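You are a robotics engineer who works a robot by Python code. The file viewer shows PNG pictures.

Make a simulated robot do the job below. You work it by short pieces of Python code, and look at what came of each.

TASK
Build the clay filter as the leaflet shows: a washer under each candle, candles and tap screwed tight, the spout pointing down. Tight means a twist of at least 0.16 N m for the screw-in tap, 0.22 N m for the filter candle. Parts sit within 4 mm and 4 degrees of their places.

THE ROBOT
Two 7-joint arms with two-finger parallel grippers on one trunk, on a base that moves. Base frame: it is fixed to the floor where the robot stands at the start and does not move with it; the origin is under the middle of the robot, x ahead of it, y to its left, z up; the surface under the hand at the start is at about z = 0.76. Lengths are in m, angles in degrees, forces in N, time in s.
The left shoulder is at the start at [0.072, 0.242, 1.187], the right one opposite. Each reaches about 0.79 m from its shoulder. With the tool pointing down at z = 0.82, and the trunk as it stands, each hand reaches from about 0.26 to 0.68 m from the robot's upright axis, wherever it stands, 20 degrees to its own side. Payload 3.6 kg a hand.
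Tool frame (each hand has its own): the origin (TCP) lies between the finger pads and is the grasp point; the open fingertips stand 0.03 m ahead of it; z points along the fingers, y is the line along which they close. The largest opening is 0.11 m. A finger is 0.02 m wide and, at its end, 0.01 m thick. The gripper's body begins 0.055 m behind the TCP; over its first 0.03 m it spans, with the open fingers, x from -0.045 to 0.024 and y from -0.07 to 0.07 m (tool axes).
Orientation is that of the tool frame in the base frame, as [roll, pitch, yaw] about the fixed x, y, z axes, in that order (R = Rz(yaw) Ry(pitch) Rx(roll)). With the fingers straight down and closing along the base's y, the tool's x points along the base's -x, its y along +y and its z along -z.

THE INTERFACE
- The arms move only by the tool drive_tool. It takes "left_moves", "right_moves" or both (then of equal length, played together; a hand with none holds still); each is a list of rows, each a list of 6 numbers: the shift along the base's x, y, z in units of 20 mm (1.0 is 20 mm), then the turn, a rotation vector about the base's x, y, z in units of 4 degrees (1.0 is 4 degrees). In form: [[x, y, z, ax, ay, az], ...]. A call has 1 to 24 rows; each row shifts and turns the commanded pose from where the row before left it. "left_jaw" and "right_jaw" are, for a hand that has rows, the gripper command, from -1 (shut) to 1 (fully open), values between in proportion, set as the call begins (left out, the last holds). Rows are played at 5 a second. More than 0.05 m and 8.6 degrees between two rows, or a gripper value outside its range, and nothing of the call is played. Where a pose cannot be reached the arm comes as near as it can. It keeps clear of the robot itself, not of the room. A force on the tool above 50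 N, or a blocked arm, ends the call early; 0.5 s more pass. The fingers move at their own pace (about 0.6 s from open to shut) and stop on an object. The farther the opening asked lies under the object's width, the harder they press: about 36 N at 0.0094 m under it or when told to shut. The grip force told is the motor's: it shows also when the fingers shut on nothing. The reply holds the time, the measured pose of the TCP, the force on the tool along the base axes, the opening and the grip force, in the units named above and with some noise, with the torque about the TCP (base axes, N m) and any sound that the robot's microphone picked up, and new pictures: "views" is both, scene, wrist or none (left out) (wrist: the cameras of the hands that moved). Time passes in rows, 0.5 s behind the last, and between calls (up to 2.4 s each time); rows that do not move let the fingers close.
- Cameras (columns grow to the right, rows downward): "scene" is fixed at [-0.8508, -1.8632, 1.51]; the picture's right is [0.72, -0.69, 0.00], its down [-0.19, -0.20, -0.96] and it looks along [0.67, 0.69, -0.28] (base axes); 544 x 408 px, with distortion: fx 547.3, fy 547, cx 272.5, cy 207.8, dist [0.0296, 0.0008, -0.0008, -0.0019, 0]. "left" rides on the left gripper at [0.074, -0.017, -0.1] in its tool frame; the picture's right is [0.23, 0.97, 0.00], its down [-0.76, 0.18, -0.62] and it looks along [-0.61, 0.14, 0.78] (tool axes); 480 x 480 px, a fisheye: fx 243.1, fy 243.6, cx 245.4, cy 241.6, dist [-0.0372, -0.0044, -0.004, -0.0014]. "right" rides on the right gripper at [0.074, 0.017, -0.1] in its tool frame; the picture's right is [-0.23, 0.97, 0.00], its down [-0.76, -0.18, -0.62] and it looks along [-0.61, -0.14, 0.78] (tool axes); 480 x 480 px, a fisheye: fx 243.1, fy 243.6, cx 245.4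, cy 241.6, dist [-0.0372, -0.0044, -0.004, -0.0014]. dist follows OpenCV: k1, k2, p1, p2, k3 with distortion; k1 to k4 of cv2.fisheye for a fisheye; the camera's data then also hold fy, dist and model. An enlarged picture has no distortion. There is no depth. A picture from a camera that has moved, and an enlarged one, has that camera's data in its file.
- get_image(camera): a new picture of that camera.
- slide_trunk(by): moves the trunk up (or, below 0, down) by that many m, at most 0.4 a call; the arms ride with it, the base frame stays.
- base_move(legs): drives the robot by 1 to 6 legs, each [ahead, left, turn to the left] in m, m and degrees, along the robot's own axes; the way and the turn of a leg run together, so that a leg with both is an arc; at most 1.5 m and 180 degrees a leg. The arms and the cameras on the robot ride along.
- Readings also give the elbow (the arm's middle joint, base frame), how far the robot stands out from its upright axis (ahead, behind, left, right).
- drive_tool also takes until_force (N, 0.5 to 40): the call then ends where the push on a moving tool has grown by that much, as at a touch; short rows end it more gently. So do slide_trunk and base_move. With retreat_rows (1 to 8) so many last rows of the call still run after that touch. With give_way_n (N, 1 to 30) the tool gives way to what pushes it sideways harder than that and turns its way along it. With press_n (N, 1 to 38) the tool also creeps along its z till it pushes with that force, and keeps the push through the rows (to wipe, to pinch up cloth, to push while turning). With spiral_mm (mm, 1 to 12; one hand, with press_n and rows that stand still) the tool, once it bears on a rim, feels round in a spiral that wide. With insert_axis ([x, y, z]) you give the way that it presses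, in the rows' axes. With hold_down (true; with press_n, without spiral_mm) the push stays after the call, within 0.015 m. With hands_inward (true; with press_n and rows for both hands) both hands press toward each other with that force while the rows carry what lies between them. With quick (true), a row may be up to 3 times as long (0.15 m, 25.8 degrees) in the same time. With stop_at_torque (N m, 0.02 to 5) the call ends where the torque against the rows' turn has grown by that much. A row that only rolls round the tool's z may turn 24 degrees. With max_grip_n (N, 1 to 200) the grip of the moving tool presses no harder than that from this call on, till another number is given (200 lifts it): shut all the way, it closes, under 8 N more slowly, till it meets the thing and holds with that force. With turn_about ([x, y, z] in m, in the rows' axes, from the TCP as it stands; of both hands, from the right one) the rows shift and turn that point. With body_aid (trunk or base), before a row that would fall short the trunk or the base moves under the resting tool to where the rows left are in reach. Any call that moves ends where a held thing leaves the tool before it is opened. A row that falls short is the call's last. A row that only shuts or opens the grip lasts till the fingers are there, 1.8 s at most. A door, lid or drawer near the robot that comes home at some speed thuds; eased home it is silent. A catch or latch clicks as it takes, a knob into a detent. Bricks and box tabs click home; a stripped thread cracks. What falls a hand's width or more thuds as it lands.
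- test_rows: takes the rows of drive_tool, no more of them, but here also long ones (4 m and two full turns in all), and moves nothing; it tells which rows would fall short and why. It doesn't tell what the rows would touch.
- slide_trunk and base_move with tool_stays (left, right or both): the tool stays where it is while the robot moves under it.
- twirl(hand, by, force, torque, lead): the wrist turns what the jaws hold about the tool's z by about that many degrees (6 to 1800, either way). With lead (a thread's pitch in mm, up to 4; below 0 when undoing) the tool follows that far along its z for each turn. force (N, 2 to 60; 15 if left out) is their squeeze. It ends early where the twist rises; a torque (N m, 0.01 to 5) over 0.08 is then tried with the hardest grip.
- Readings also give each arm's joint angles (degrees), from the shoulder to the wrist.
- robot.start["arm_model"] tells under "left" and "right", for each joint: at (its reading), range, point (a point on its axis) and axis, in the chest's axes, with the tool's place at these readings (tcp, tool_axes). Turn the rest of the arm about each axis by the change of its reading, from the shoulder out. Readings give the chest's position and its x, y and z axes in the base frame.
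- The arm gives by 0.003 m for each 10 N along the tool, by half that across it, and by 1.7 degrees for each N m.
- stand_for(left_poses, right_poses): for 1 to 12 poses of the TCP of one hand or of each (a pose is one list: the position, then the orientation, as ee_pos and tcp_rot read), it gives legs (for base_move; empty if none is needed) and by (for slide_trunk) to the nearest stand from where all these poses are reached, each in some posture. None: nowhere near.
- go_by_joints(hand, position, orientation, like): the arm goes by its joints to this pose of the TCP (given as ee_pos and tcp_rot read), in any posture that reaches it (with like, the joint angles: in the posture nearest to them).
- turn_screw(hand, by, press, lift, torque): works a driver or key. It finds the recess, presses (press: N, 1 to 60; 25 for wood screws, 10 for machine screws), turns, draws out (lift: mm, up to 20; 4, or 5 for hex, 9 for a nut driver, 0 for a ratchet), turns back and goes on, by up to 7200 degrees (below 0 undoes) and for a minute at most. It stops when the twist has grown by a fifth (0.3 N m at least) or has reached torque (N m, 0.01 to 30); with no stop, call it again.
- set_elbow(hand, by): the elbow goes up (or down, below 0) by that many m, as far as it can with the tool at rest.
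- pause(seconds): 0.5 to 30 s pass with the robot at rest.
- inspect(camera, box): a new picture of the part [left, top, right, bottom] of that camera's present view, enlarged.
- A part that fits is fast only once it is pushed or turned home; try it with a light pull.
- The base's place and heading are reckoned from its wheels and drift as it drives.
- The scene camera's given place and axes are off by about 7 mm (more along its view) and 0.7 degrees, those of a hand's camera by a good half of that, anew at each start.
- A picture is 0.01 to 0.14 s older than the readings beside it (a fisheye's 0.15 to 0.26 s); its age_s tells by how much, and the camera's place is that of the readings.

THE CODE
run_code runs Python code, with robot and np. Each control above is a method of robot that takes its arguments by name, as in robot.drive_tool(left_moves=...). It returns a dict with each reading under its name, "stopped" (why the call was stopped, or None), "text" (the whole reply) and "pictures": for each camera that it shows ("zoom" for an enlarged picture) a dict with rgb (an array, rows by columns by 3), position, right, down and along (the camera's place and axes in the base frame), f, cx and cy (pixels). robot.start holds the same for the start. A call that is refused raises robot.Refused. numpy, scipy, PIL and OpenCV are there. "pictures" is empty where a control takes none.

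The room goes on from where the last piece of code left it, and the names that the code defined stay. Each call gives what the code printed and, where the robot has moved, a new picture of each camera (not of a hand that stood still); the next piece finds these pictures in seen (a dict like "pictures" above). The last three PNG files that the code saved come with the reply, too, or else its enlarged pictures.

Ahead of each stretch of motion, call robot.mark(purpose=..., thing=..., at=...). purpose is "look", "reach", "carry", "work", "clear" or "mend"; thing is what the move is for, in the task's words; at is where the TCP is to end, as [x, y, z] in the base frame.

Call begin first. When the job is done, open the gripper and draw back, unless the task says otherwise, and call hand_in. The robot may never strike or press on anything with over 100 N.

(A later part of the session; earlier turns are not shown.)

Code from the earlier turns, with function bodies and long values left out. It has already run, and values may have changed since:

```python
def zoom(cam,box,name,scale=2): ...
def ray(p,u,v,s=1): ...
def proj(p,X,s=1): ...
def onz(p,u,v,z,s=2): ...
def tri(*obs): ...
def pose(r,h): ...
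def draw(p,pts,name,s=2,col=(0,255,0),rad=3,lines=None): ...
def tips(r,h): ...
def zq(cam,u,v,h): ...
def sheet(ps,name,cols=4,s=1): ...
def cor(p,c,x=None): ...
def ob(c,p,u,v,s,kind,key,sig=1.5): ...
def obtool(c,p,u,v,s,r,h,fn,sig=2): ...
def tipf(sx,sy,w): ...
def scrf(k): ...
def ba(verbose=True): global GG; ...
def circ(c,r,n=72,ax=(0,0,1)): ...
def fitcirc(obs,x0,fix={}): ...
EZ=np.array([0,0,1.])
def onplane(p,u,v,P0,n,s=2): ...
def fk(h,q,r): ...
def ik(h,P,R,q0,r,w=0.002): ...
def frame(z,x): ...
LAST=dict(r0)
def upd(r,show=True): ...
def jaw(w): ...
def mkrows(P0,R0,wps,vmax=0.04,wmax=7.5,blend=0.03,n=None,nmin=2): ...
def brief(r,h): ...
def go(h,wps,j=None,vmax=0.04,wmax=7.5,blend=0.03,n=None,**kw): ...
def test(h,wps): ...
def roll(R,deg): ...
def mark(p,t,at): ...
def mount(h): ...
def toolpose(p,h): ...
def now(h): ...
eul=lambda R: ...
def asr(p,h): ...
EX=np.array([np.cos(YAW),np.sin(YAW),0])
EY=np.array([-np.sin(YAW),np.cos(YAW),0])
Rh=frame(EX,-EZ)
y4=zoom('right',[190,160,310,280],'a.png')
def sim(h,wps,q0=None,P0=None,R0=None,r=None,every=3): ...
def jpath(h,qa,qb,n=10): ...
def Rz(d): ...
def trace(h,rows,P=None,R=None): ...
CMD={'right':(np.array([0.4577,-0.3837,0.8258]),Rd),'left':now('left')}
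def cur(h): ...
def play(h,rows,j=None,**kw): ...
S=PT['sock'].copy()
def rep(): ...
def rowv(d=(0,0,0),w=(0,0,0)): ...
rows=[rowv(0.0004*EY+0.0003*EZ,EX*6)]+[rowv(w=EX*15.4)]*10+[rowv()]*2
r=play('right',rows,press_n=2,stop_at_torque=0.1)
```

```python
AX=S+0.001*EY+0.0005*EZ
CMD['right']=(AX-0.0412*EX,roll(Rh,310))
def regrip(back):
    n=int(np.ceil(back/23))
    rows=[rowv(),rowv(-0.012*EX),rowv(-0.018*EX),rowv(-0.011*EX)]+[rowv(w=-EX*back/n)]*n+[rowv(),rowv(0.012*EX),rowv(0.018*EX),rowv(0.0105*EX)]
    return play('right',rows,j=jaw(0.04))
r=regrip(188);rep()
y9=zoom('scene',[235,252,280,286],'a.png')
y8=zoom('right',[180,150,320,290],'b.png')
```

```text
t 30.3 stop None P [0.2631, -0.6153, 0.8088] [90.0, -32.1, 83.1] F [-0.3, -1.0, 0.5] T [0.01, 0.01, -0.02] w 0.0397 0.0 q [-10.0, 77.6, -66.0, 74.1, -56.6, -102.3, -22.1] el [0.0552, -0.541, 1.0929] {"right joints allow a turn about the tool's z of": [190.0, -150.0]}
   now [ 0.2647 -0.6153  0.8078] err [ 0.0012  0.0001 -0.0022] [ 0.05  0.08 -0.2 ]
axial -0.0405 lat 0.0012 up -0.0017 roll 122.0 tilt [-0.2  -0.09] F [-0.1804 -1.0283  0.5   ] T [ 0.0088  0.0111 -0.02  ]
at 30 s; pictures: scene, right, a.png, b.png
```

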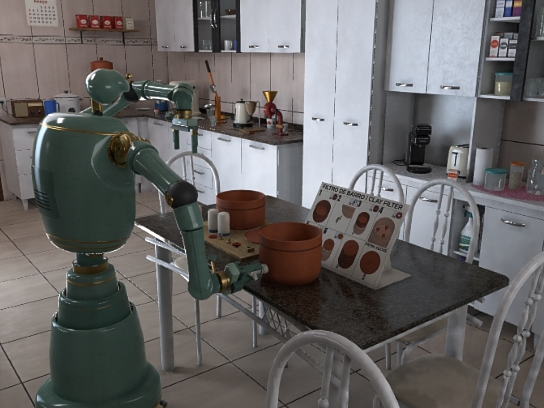

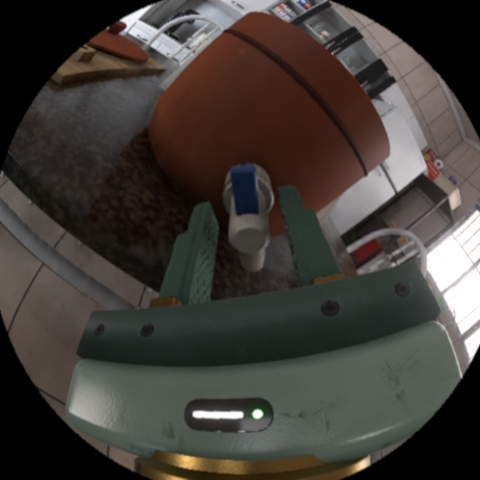

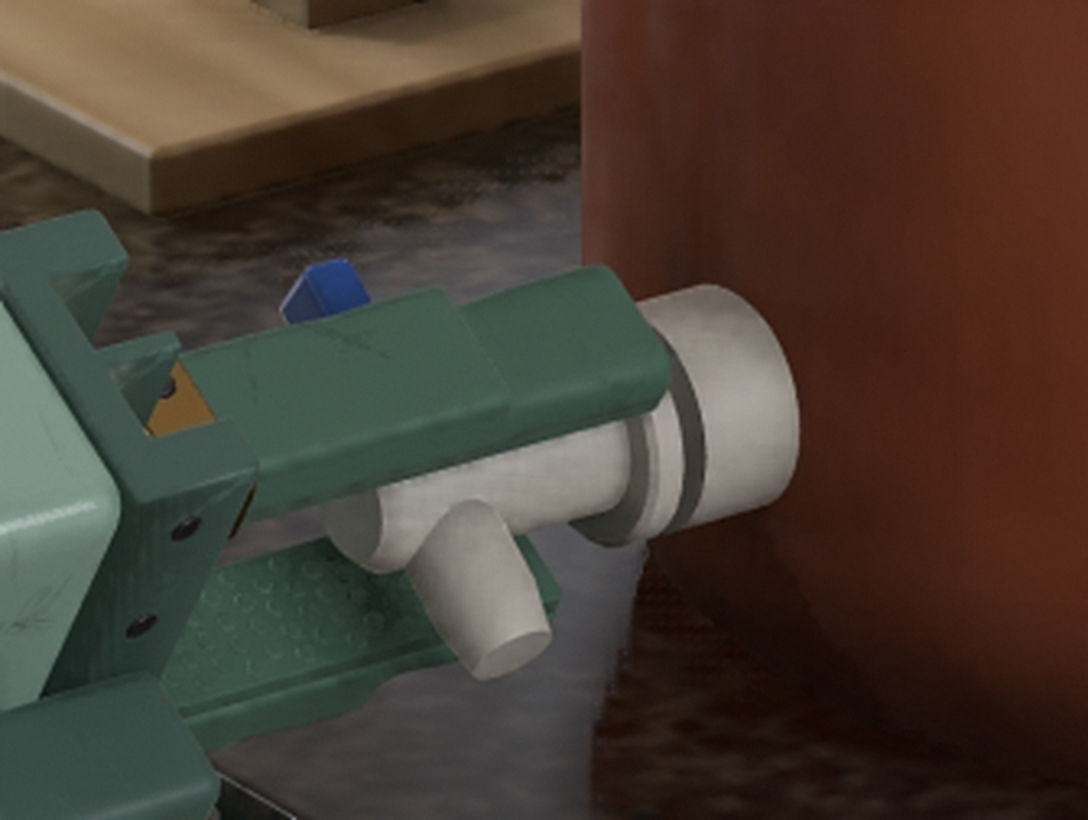

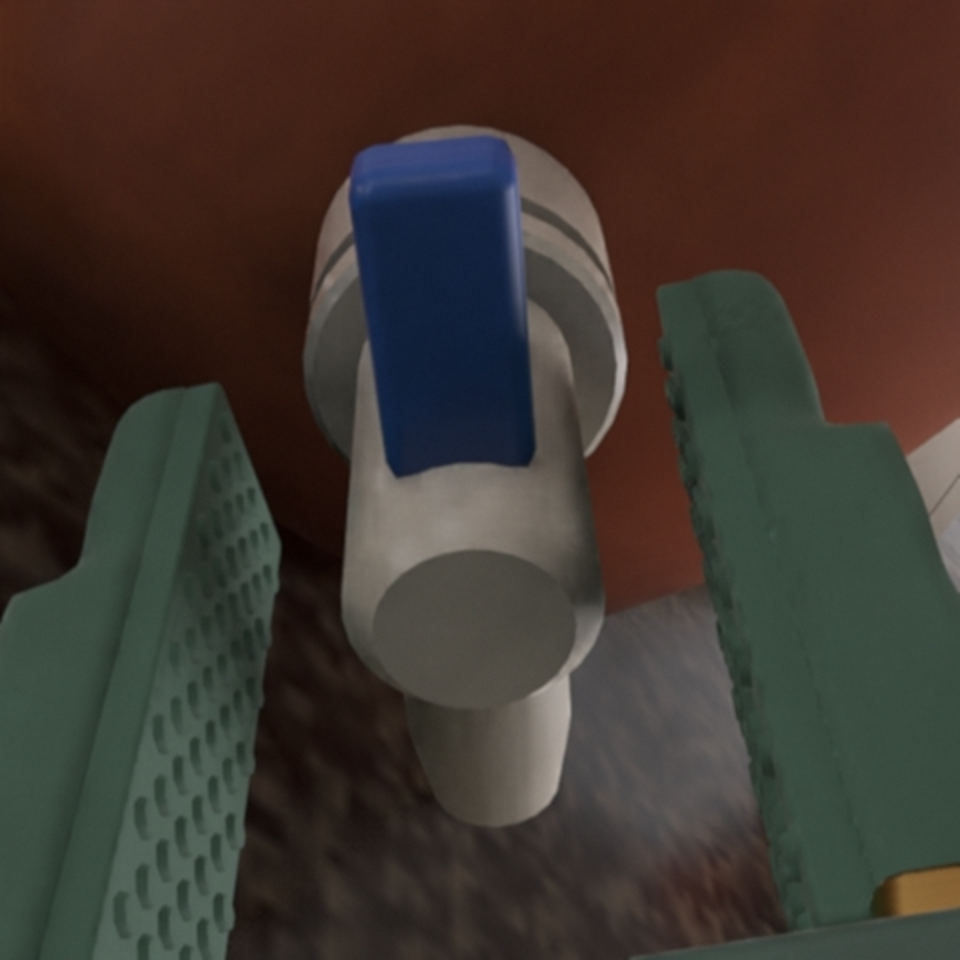

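```python
r=play('right',[rowv(0.0013*EZ),rowv(),rowv()],j=-1);rep()
CMD['right']=(AX-0.041*EX,roll(Rh,122))
def turn(deg,step=16,tq=0.1,d=(0,0,0)):
    n=int(np.ceil((deg-6)/step))
    r=play('right',[rowv(d,EX*6)]+[rowv(w=EX*(deg-6)/n)]*n,press_n=1.5,stop_at_torque=tq);rep();return r
if np.linalg.norm(r['right_mean force'])<5:
    r=turn(192)
y9=zoom('scene',[235,252,280,286],'a.png')
```

```text
t 30.9 stop None P [0.2629, -0.6167, 0.8097] [90.0, -32.1, 83.1] F [0.1, -1.8, -0.3] T [-0.04, 0.01, -0.02] w 0.0196 36.2 q [-10.2, 77.9, -66.0, 74.5, -56.4, -102.4, -22.2] el [0.0546, -0.5409, 1.0966] {'left_mean force': [0.0, -0.18, -0.03], 'right_mean force': [0.54, -2.05, 0.49], "right joints allow a turn about the tool's z of": [190.0, -150.0]}
   now [ 0.2653 -0.6151  0.8103] err [ 0.0017  0.0002 -0.001 ] [ 0.09  0.1  -0.24]
axial -0.0400 lat 0.0014 up 0.0008 roll 122.1 tilt [-0.24 -0.11] F [ 0.3109 -1.7758 -0.3   ] T [-0.0409  0.0052 -0.02  ]
t 34.0 stop None P [0.2652, -0.6152, 0.8115] [-90.0, 44.1, -96.3] F [-1.4, 1.0, -0.4] T [-0.01, 0.1, 0.05] w 0.0196 36.4 q [-22.7, 76.0, -48.8, 74.0, -63.9, -97.4, 168.1] el [0.0369, -0.539, 1.0939] {"right joints allow a turn about the tool's z of": [0.0, -340.0]}
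   now [ 0.2662 -0.6157  0.8102] err [ 0.002  -0.0003  0.0003] [ 0.   -0.02  0.35]
   (command reset)
axial -0.0390 lat 0.0009 up 0.0008 roll -46.0 tilt [0.35 0.02] F [-1.5078  0.8285 -0.4   ] T [-0.0217  0.0981  0.05  ]
at 34 s; pictures: scene, right, a.png
```

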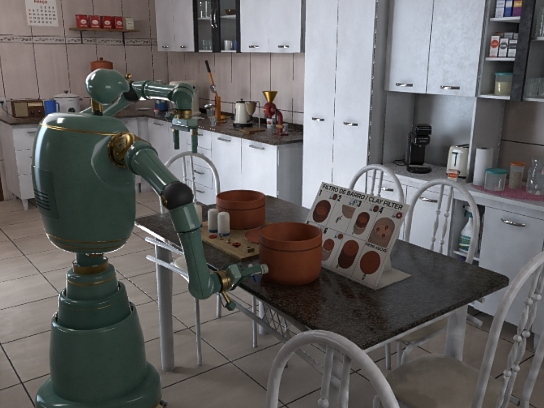

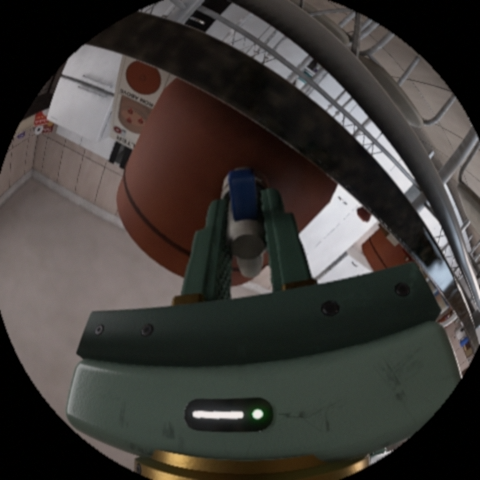

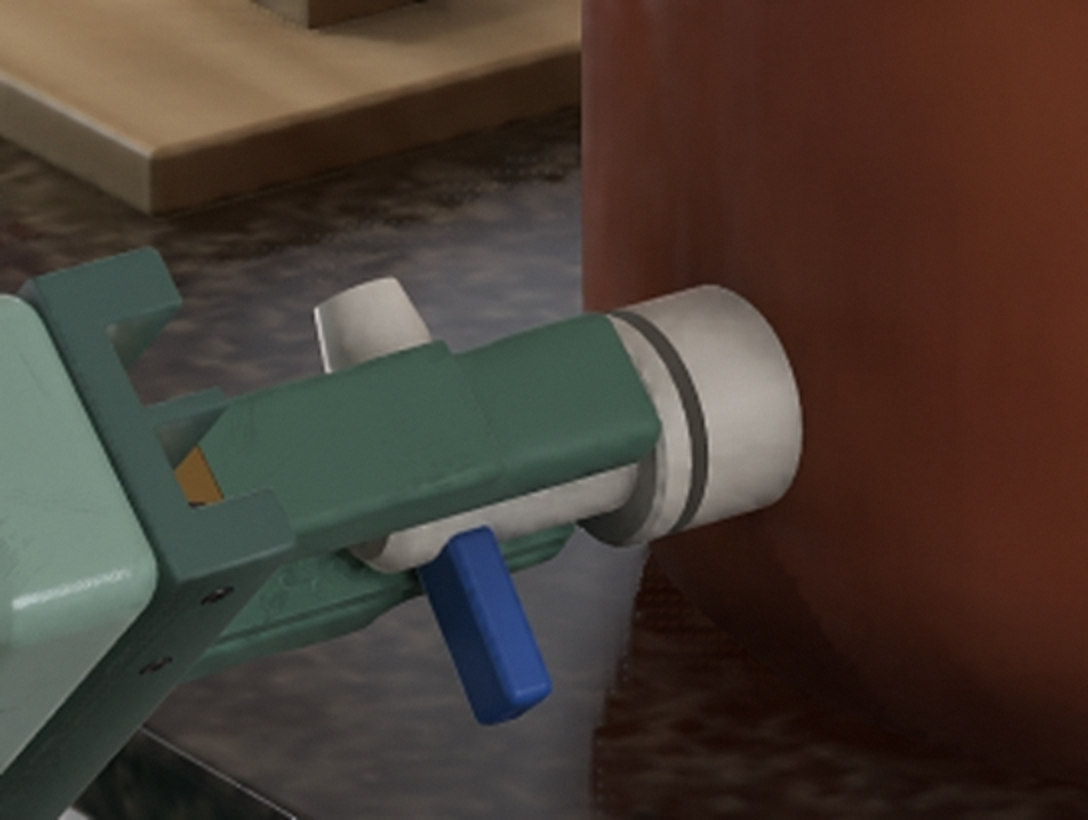

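```python
CMD['right']=(AX-0.0388*EX,roll(Rh,314))
r=regrip(341);rep()
P,R=now('right');d=P-AX
if not r['stopped'] and np.hypot(d@EY,d[2])<0.002:
    r=play('right',[rowv()]*2,j=-1);rep()
    if np.linalg.norm(r['right_mean force'])<6:
        r=turn(170,step=14)
y9=zoom('scene',[235,252,280,286],'a.png')
```

```text
t 39.7 stop None P [0.265, -0.6147, 0.8114] [-90.3, 63.2, -96.7] F [1.0, 0.4, 0.2] T [0.01, -0.02, -0.02] w 0.0396 0.0 q [-5.4, 78.4, -71.9, 74.4, -55.0, -103.6, -170.4] el [0.0578, -0.5417, 1.0957] {"right joints allow a turn about the tool's z of": [340.0, 0.0]}
   now [ 0.2656 -0.6144  0.81  ] err [-0.0003  0.0013  0.    ] [0.21 0.1  0.35]
axial -0.0398 lat 0.0022 up 0.0005 roll -26.8 tilt [ 0.35 -0.12] F [0.9461 0.5148 0.2   ] T [ 0.0123 -0.0187 -0.02  ]
t 40.4 stop None P [0.2651, -0.6152, 0.8117] [-89.5, 62.8, -96.0] F [0.2, -2.4, 2.1] T [0.01, 0.01, 0.02] w 0.0194 36.6 q [-5.4, 78.2, -71.8, 74.1, -54.9, -103.9, -170.4] el [0.0578, -0.5434, 1.094] {'left_mean force': [-0.18, -0.12, -0.02], 'right_mean force': [0.1, -0.31, 0.96], "right joints allow a turn about the tool's z of": [340.0, 0.0]}
   now [ 0.2651 -0.6154  0.8113] err [-0.0008  0.0003  0.0013] [-0.2  -0.22  0.33]
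axial -0.0401 lat 0.0012 up 0.0018 roll -27.2 tilt [0.34 0.24] F [ 0.4807 -2.3599  2.1   ] T [0.0088 0.0111 0.02  ]
t 43.5 stop None P [0.2665, -0.6156, 0.809] [90.4, -52.8, 82.7] F [-1.2, 1.0, -0.1] T [-0.06, 0.1, 0.02] w 0.0194 35.9 q [-16.5, 77.0, -57.2, 74.7, -59.9, -99.3, -3.2] el [0.0463, -0.5385, 1.0948] {"right joints allow a turn about the tool's z of": [170.0, -170.0]}
   now [ 0.2673 -0.6163  0.8085] err [ 0.0014 -0.0006 -0.0015] [-0.14  0.24 -0.41]
   (command reset)
axial -0.0378 lat 0.0005 up -0.0010 roll 142.8 tilt [-0.41 -0.22] F [-1.3092  0.852  -0.1   ] T [-0.0713  0.0923  0.02  ]
at 44 s; pictures: scene, right, a.png
```

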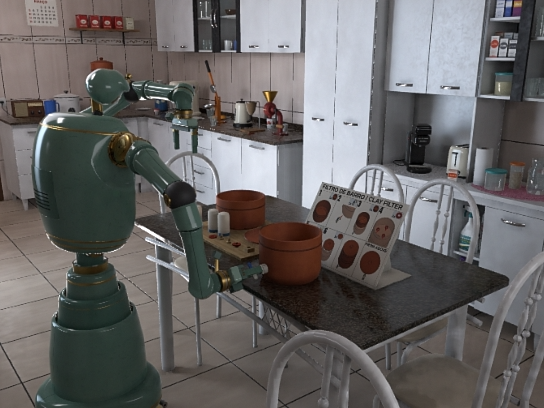

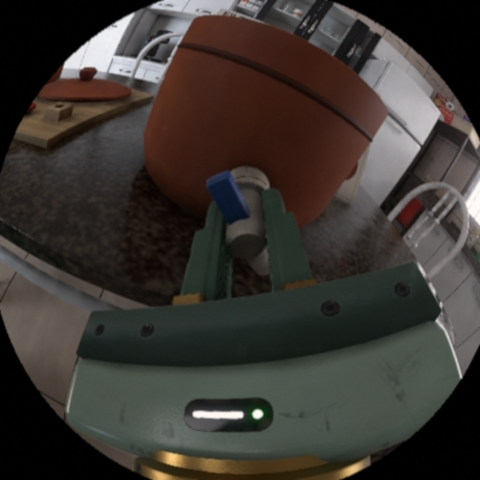

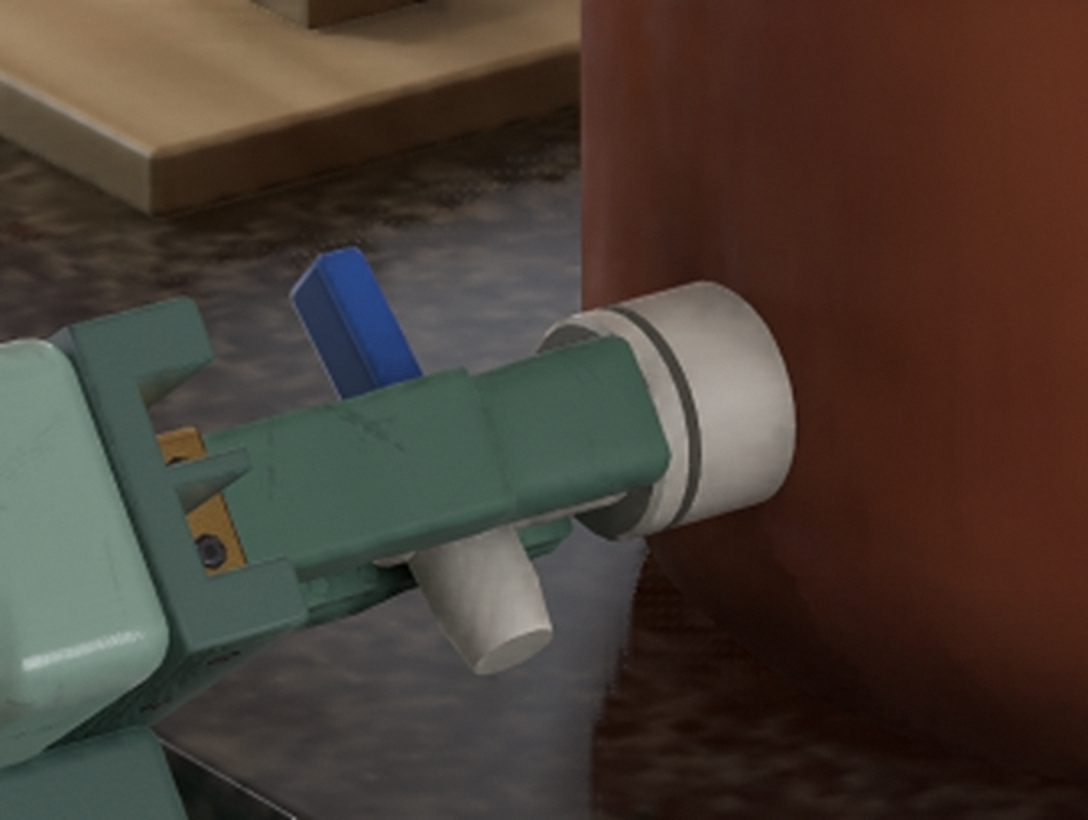

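```python
P,R=now('right')
r=play('right',[rowv(w=EX*6)]*8,stop_at_torque=0.18,turn_about=[float(a) for a in 0.0012*R[:,0]]);rep()
y9=zoom('scene',[235,252,280,286],'a.png')
```

```text
t 45.7 stop None P [0.2664, -0.6135, 0.8098] [-92.1, -78.8, -94.9] F [-0.4, 0.5, -1.4] T [0.05, 0.12, -0.02] w 0.0194 36.5 q [-19.6, 76.8, -53.1, 75.0, -61.7, -97.9, 44.5] el [0.0432, -0.5398, 1.0956] {"right joints allow a turn about the tool's z of": [130.0, -220.0]}
   now [ 0.2667 -0.6145  0.8086] err [-0.0007  0.0018  0.0001] [ 0.36 -0.1  -0.08]
axial -0.0387 lat 0.0022 up -0.0009 roll -168.8 tilt [-0.19 -0.4 ] F [-0.456   0.4495 -1.4   ] T [ 0.0355  0.125  -0.02  ]
at 46 s; pictures: scene, right, a.png
```

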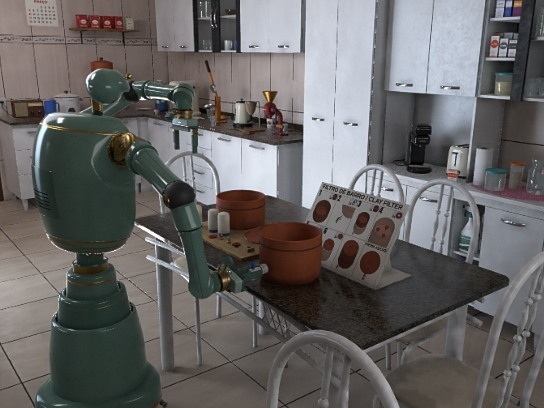

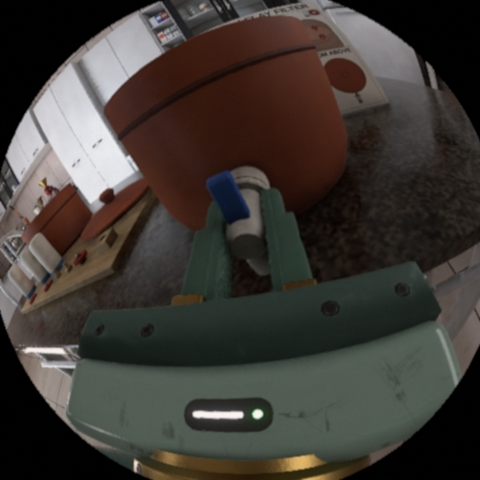

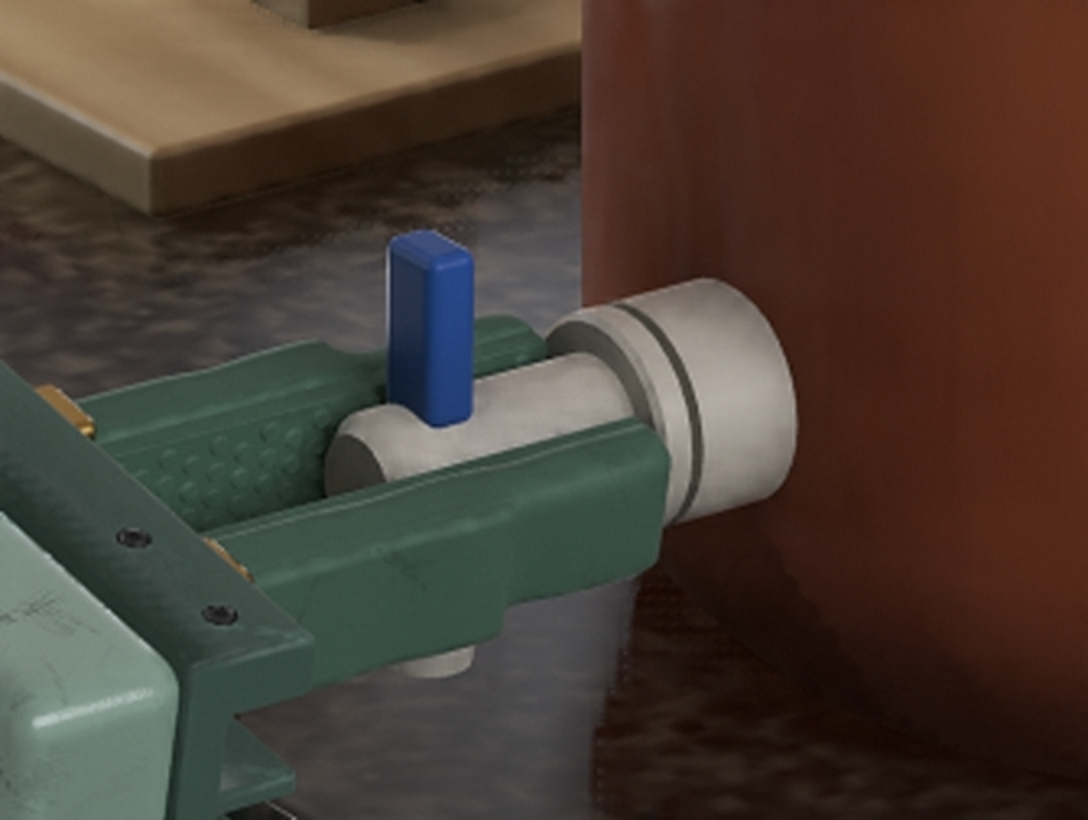

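```python
P,R=now('right')
r=play('right',[rowv(0.0006*EX-0.0005*EY,EX*8)]+[rowv(w=EX*14.5)]*8,stop_at_torque=0.12,turn_about=[float(a) for a in 0.0012*R[:,0]]);rep()
if not r['stopped']:
    CMD['right']=(now('right')[0],roll(Rh,315))
    r=regrip(343);rep()
y9=zoom('scene',[235,252,280,286],'a.png')
y8=zoom('right',[180,150,320,290],'b.png')
```

```text
t 47.9 stop None P [0.2665, -0.6158, 0.8111] [-90.0, 44.9, -96.5] F [-0.6, 0.7, -1.2] T [-0.02, 0.01, 0.0] w 0.0194 36.0 q [-25.1, 75.6, -45.0, 74.5, -65.5, -95.8, 168.0] el [0.0351, -0.5396, 1.0936] {"right joints allow a turn about the tool's z of": [0.0, -340.0]}
   now [ 0.267  -0.6151  0.81  ] err [-0.0009  0.0017  0.0015] [ 0.19  0.12 -0.08]
axial -0.0383 lat 0.0016 up 0.0005 roll -45.0 tilt [0.36 0.03] F [-0.6781  0.6246 -1.2   ] T [-0.021   0.0076  0.    ]
t 53.3 stop None P [0.2676, -0.6143, 0.8136] [-90.0, 62.1, -96.5] F [0.1, 0.6, 0.2] T [0.0, 0.02, -0.01] w 0.04 0.0 q [-8.6, 78.7, -67.7, 75.3, -56.2, -102.5, -172.4] el [0.0613, -0.5445, 1.096] {"right joints allow a turn about the tool's z of": [340.0, 0.0]}
   now [ 0.2677 -0.6151  0.813 ] err [ 0.0012 -0.      0.0031] [-0.04 -0.04  0.16]
axial -0.0376 lat 0.0017 up 0.0035 roll -28.0 tilt [0.16 0.04] F [0.0288 0.6076 0.2   ] T [-0.0024  0.0199 -0.01  ]
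at 53 s; pictures: scene, right, a.png, b.png
```

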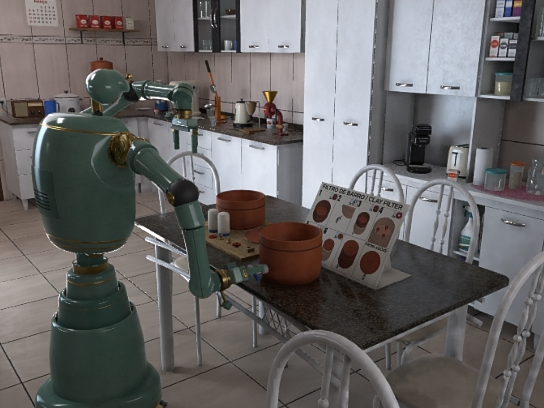

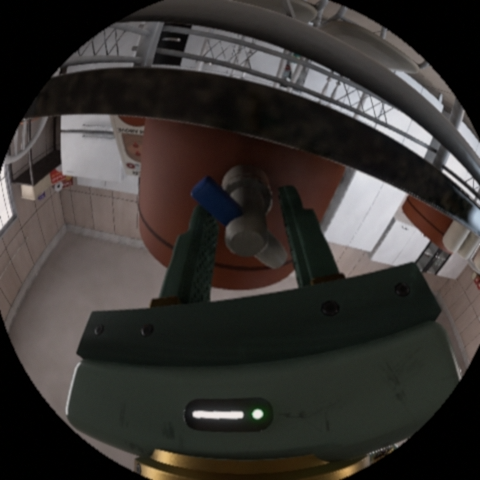

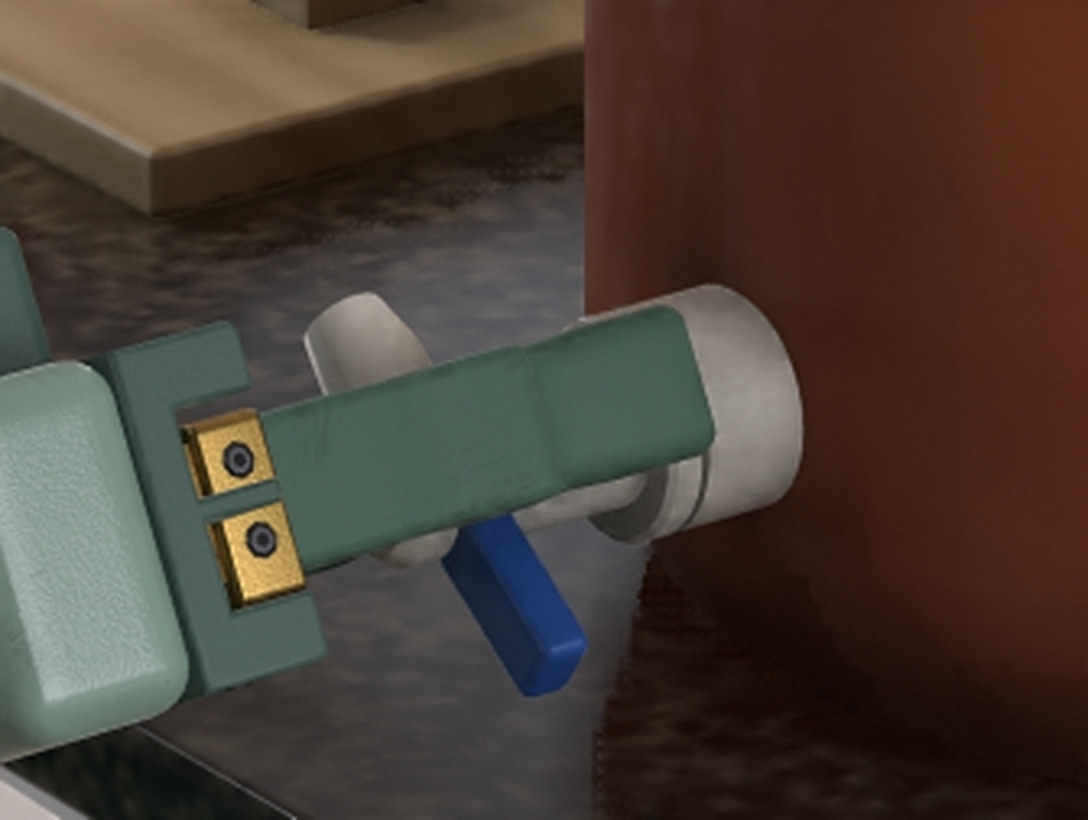

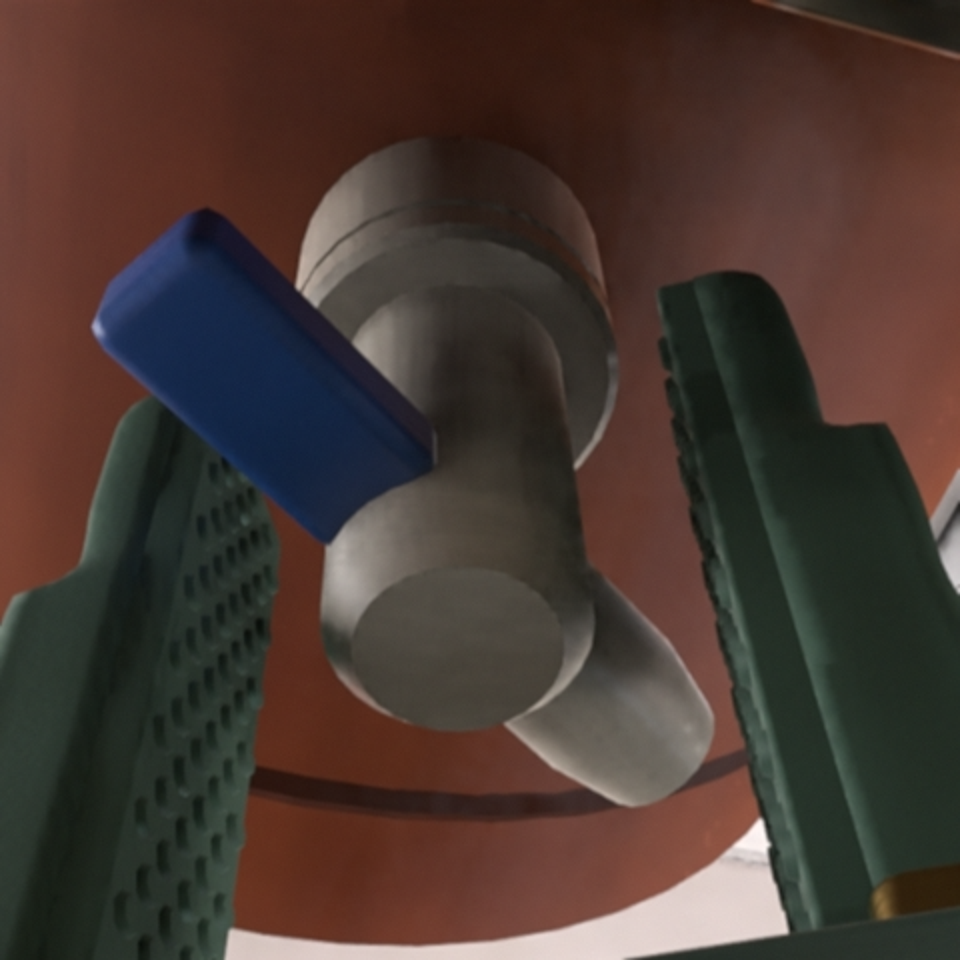

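```python
def intool(p,h,u,v,z,s=2):
    P,R=toolpose(p,h); return R.T@(onplane(cor(p,h),u,v,P+z*R[:,2],R[:,2],s)-P)
print('ref width',np.linalg.norm(intool(y4,'right',340,701,-.005)-intool(y4,'right',585,701,-.005)),intool(y4,'right',462,701,-.005))
for z in(-.005,-.006,-.007,-.008):
    print(z,np.linalg.norm(intool(y8,'right',352,649,z)-intool(y8,'right',562,649,z)),intool(y8,'right',457,649,z))
c9=cor(y9,'scene')
P,R=now('right')
print(onz(c9,709,428,0.8095), S-0.016*EY)
```

```text
ref width 0.01603191290599264 [-0.0007  0.0003 -0.005 ]
-0.005 0.01617353568552672 [ 0.0016  0.0003 -0.005 ]
-0.006 0.01599554422139344 [ 0.0024  0.0004 -0.006 ]
-0.007 0.015817552757260236 [ 0.0032  0.0006 -0.007 ]
-0.008 0.015639561293126946 [ 0.004   0.0008 -0.008 ]
[ 0.31   -0.6303  0.8095] [ 0.303  -0.6371  0.8095]
at 53 s; pictures: none, as the robot has not moved
```

```python
r=play('right',[rowv(-0.0008*EY-0.0022*EZ)]+[rowv()]*4,j=-1,max_grip_n=7);rep()
y8=zoom('right',[180,150,320,290],'b.png')
if r['right_grip_width']<0.0235 and np.linalg.norm(r['right_mean force'])<5:
    CMD['right']=(now('right')[0],roll(Rh,-28))
    r=play('right',[rowv(),rowv(0.0003*EX,EX*6)]+[rowv(w=EX*12)]*10,j=-1,max_grip_n=200,stop_at_torque=0.12);rep()
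y9=zoom('scene',[235,252,280,286],'a.png')
y8=zoom('right',[180,150,320,290],'c.png')
```

```text
t 54.8 stop None P [0.2668, -0.6138, 0.81] [-90.3, 62.1, -96.9] F [1.1, 0.5, -1.3] T [-0.04, 0.0, -0.05] w 0.0238 0.2 q [-8.4, 78.2, -67.7, 74.7, -56.5, -102.2, -172.3] el [0.0558, -0.5412, 1.0948] {'left_mean force': [-0.11, -0.04, 0.16], 'right_mean force': [0.25, -0.06, -0.23], "right joints allow a turn about the tool's z of": [340.0, 0.0]}
   now [ 0.2673 -0.6148  0.8107] err [0.0009 0.0011 0.0029] [-0.02  0.1   0.22]
axial -0.0380 lat 0.0020 up 0.0013 roll -28.0 tilt [ 0.22 -0.1 ] F [ 1.0336  0.6258 -1.3   ] T [-0.0397 -0.0047 -0.05  ]
at 55 s; pictures: scene, right, b.png, a.png, c.png
```

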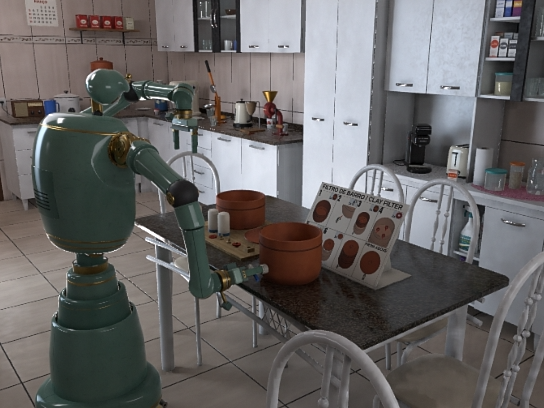

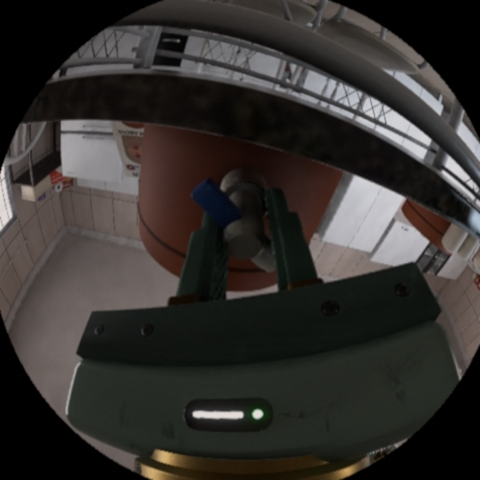

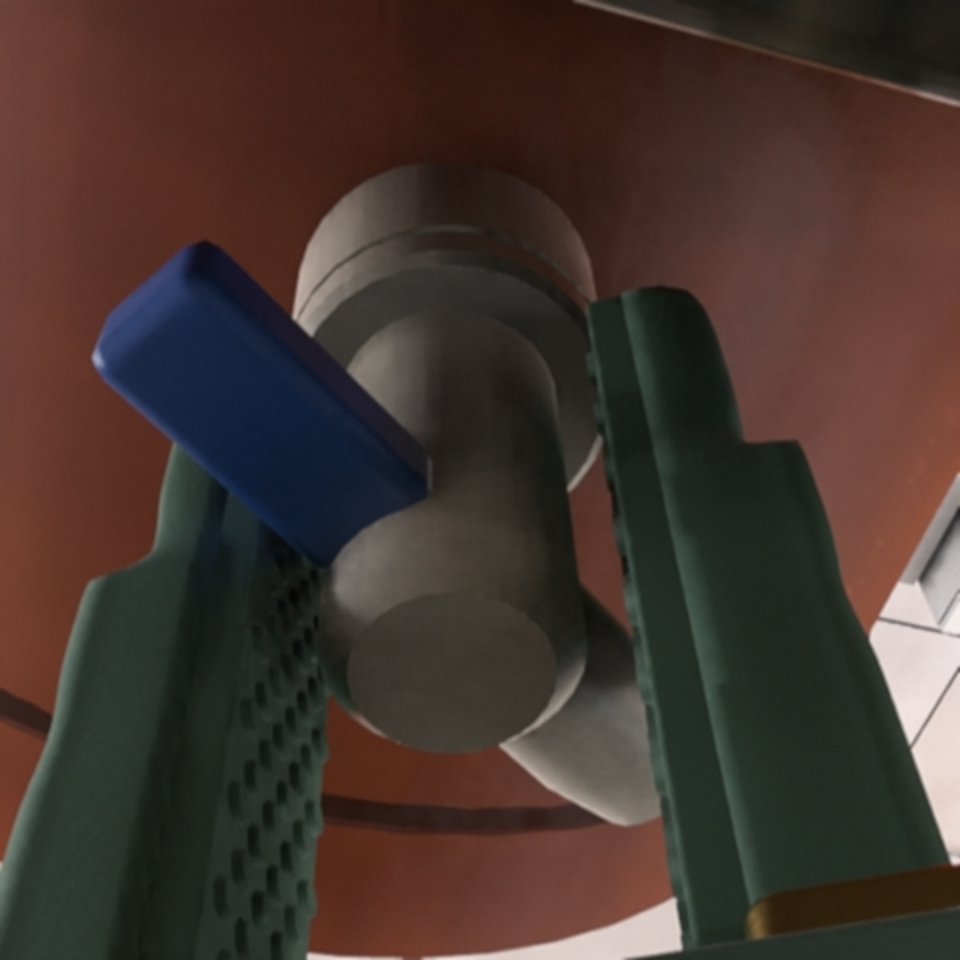

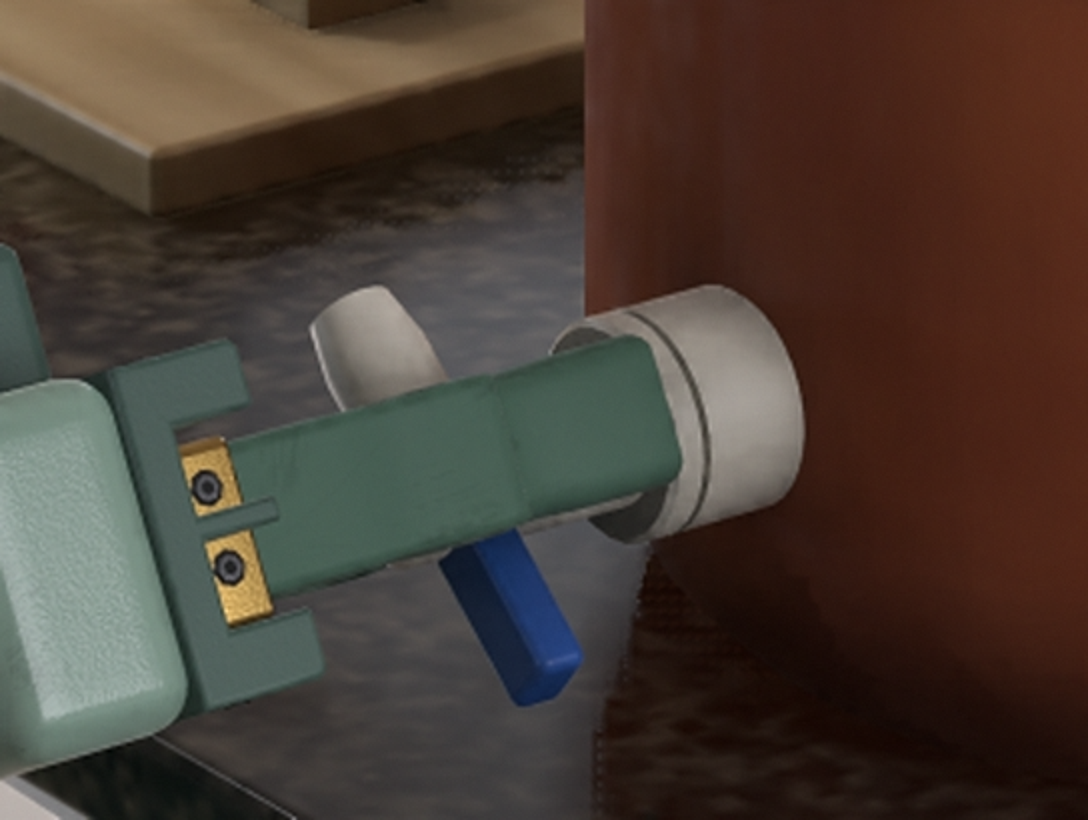

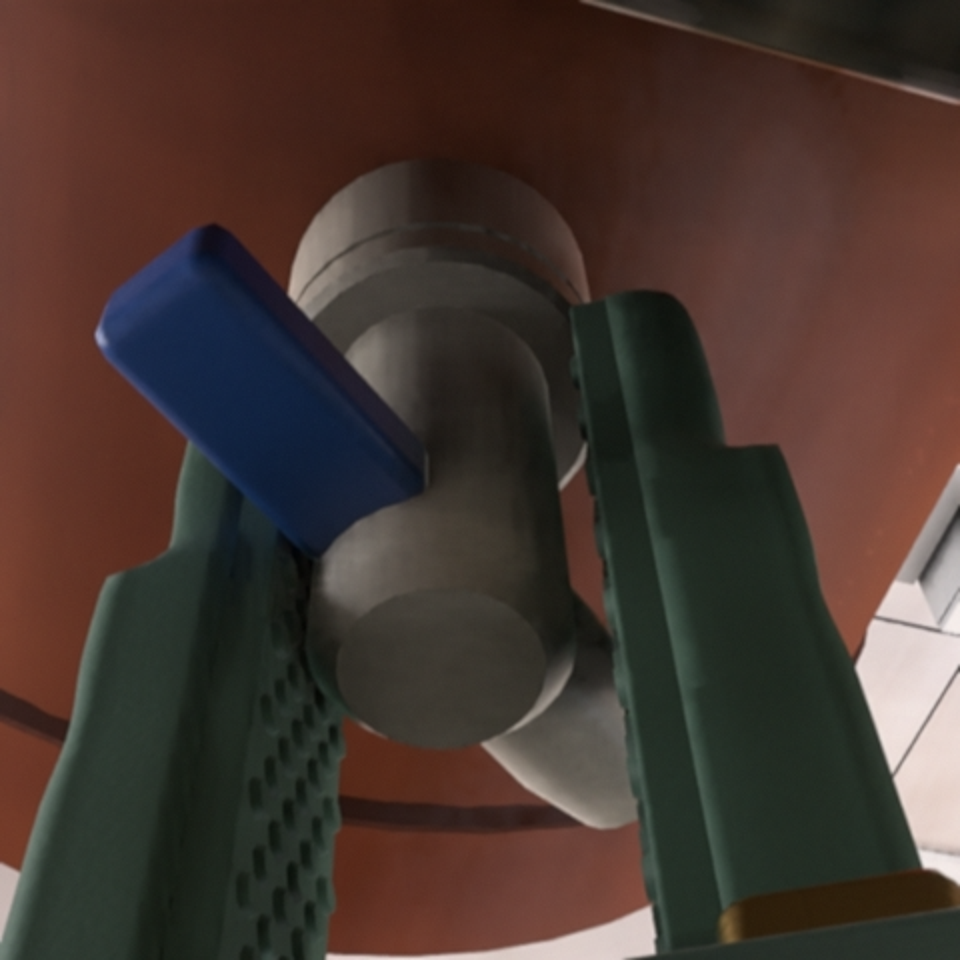

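```python
r=play('right',[rowv(-0.0005*EY),rowv(),rowv()],j=-1,max_grip_n=200);rep()
y9=zoom('scene',[235,252,280,286],'a.png')
y8=zoom('right',[180,150,320,290],'c.png')
```

```text
t 55.9 stop None P [0.2676, -0.615, 0.8103] [-90.3, 61.9, -96.9] F [0.1, 0.9, -1.5] T [-0.01, -0.03, 0.04] w 0.0197 35.6 q [-8.5, 78.2, -67.7, 74.6, -56.3, -102.2, -172.4] el [0.0558, -0.5412, 1.0948] {'left_mean force': [0.2, 0.24, 0.11], 'right_mean force': [-0.69, 0.68, 0.1], "right joints allow a turn about the tool's z of": [340.0, 0.0]}
   now [ 0.2674 -0.6144  0.8107] err [0.0011 0.002  0.0029] [-0.1   0.05  0.01]
axial -0.0379 lat 0.0024 up 0.0012 roll -28.1 tilt [ 0.01 -0.04] F [-0.0065  0.9055 -1.5   ] T [-0.0064 -0.031   0.04  ]
at 56 s; pictures: scene, a.png, c.png
```

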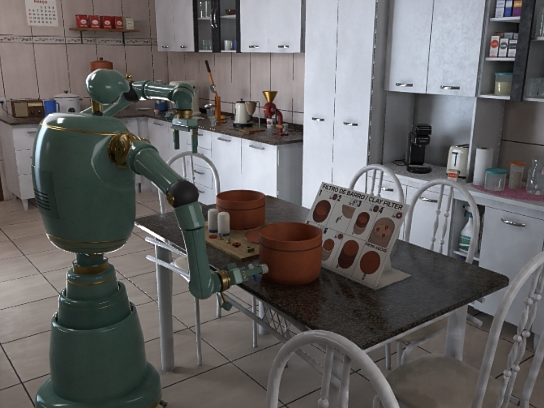

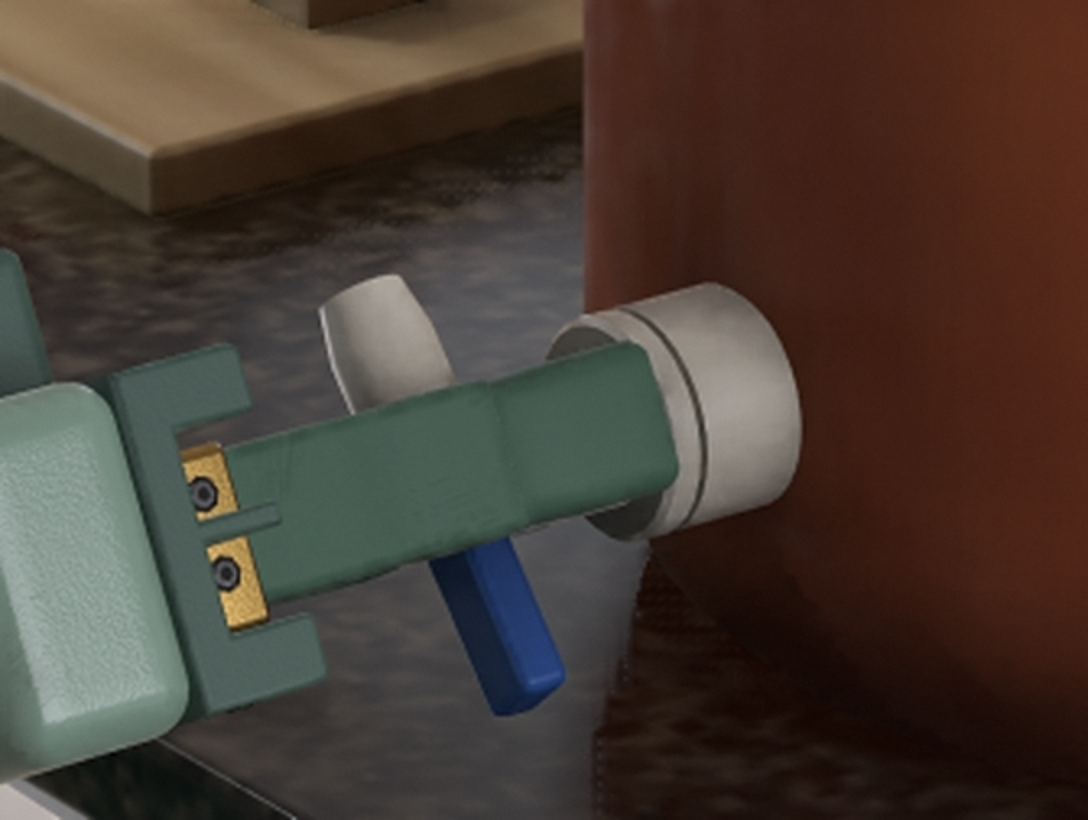

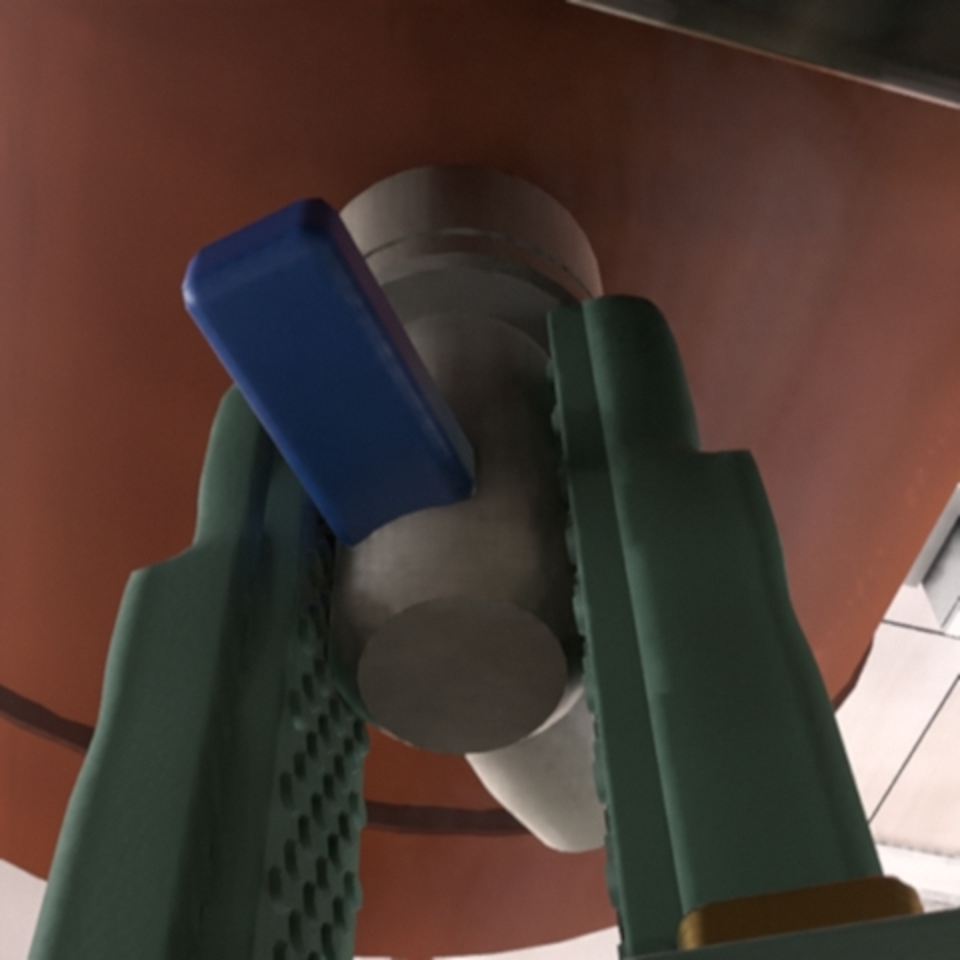

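```python
CMD['right']=(now('right')[0],roll(Rh,-28))
r=play('right',[rowv(0.0005*EX,EX*8)]+[rowv(w=EX*12.5)]*12,stop_at_torque=0.1);rep()
if not r['stopped']:
    r=play('right',[rowv(0.00005*EX,EX*5)]*10,stop_at_torque=0.15);rep()
y9=zoom('scene',[235,252,280,286],'a.png')
y8=zoom('right',[180,150,320,290],'c.png')
```

```text
t 58.8 stop None P [0.267, -0.6161, 0.8101] [89.9, -40.0, 83.3] F [2.4, 0.9, 0.7] T [-0.01, 0.1, -0.02] w 0.0197 35.6 q [-14.9, 77.2, -59.0, 74.2, -59.5, -99.9, -15.3] el [0.048, -0.5388, 1.0904] {"right joints allow a turn about the tool's z of": [190.0, -160.0]}
   now [ 0.2674 -0.6149  0.8101] err [-0.0005 -0.0004 -0.0006] [-0.04 -0.02  0.02]
axial -0.0379 lat 0.0019 up 0.0006 roll 130.0 tilt [0.02 0.02] F [2.2776 1.1759 0.7   ] T [-0.0217  0.0981 -0.02  ]
t 61.5 stop stopped in row 10 (right hand): the torque grew by the amount asked; the commanded pose is now the measured one P [0.2671, -0.6163, 0.8101] [93.5, -89.3, 79.8] F [-0.3, 1.8, 0.4] T [0.1, -0.01, 0.0] w 0.0197 36.4 q [-17.9, 76.8, -54.7, 74.2, -61.4, -98.5, 33.5] el [0.0447, -0.5386, 1.092] {"right joints allow a turn about the tool's z of": [140.0, -210.0], 'stopped in row 10 (right hand)': 'the torque grew by the amount asked; the commanded pose is now the measured one'}
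   now [ 0.2681 -0.6158  0.8099] err [-0.0003 -0.0013 -0.0007] [-0.64  0.17  0.01]
   (command reset)
axial -0.0371 lat 0.0011 up 0.0005 roll 179.3 tilt [ 0.01 -0.09] F [-0.5095  1.7523  0.4   ] T [0.1005 0.0018 0.    ]
at 62 s; pictures: scene, right, a.png, c.png
```

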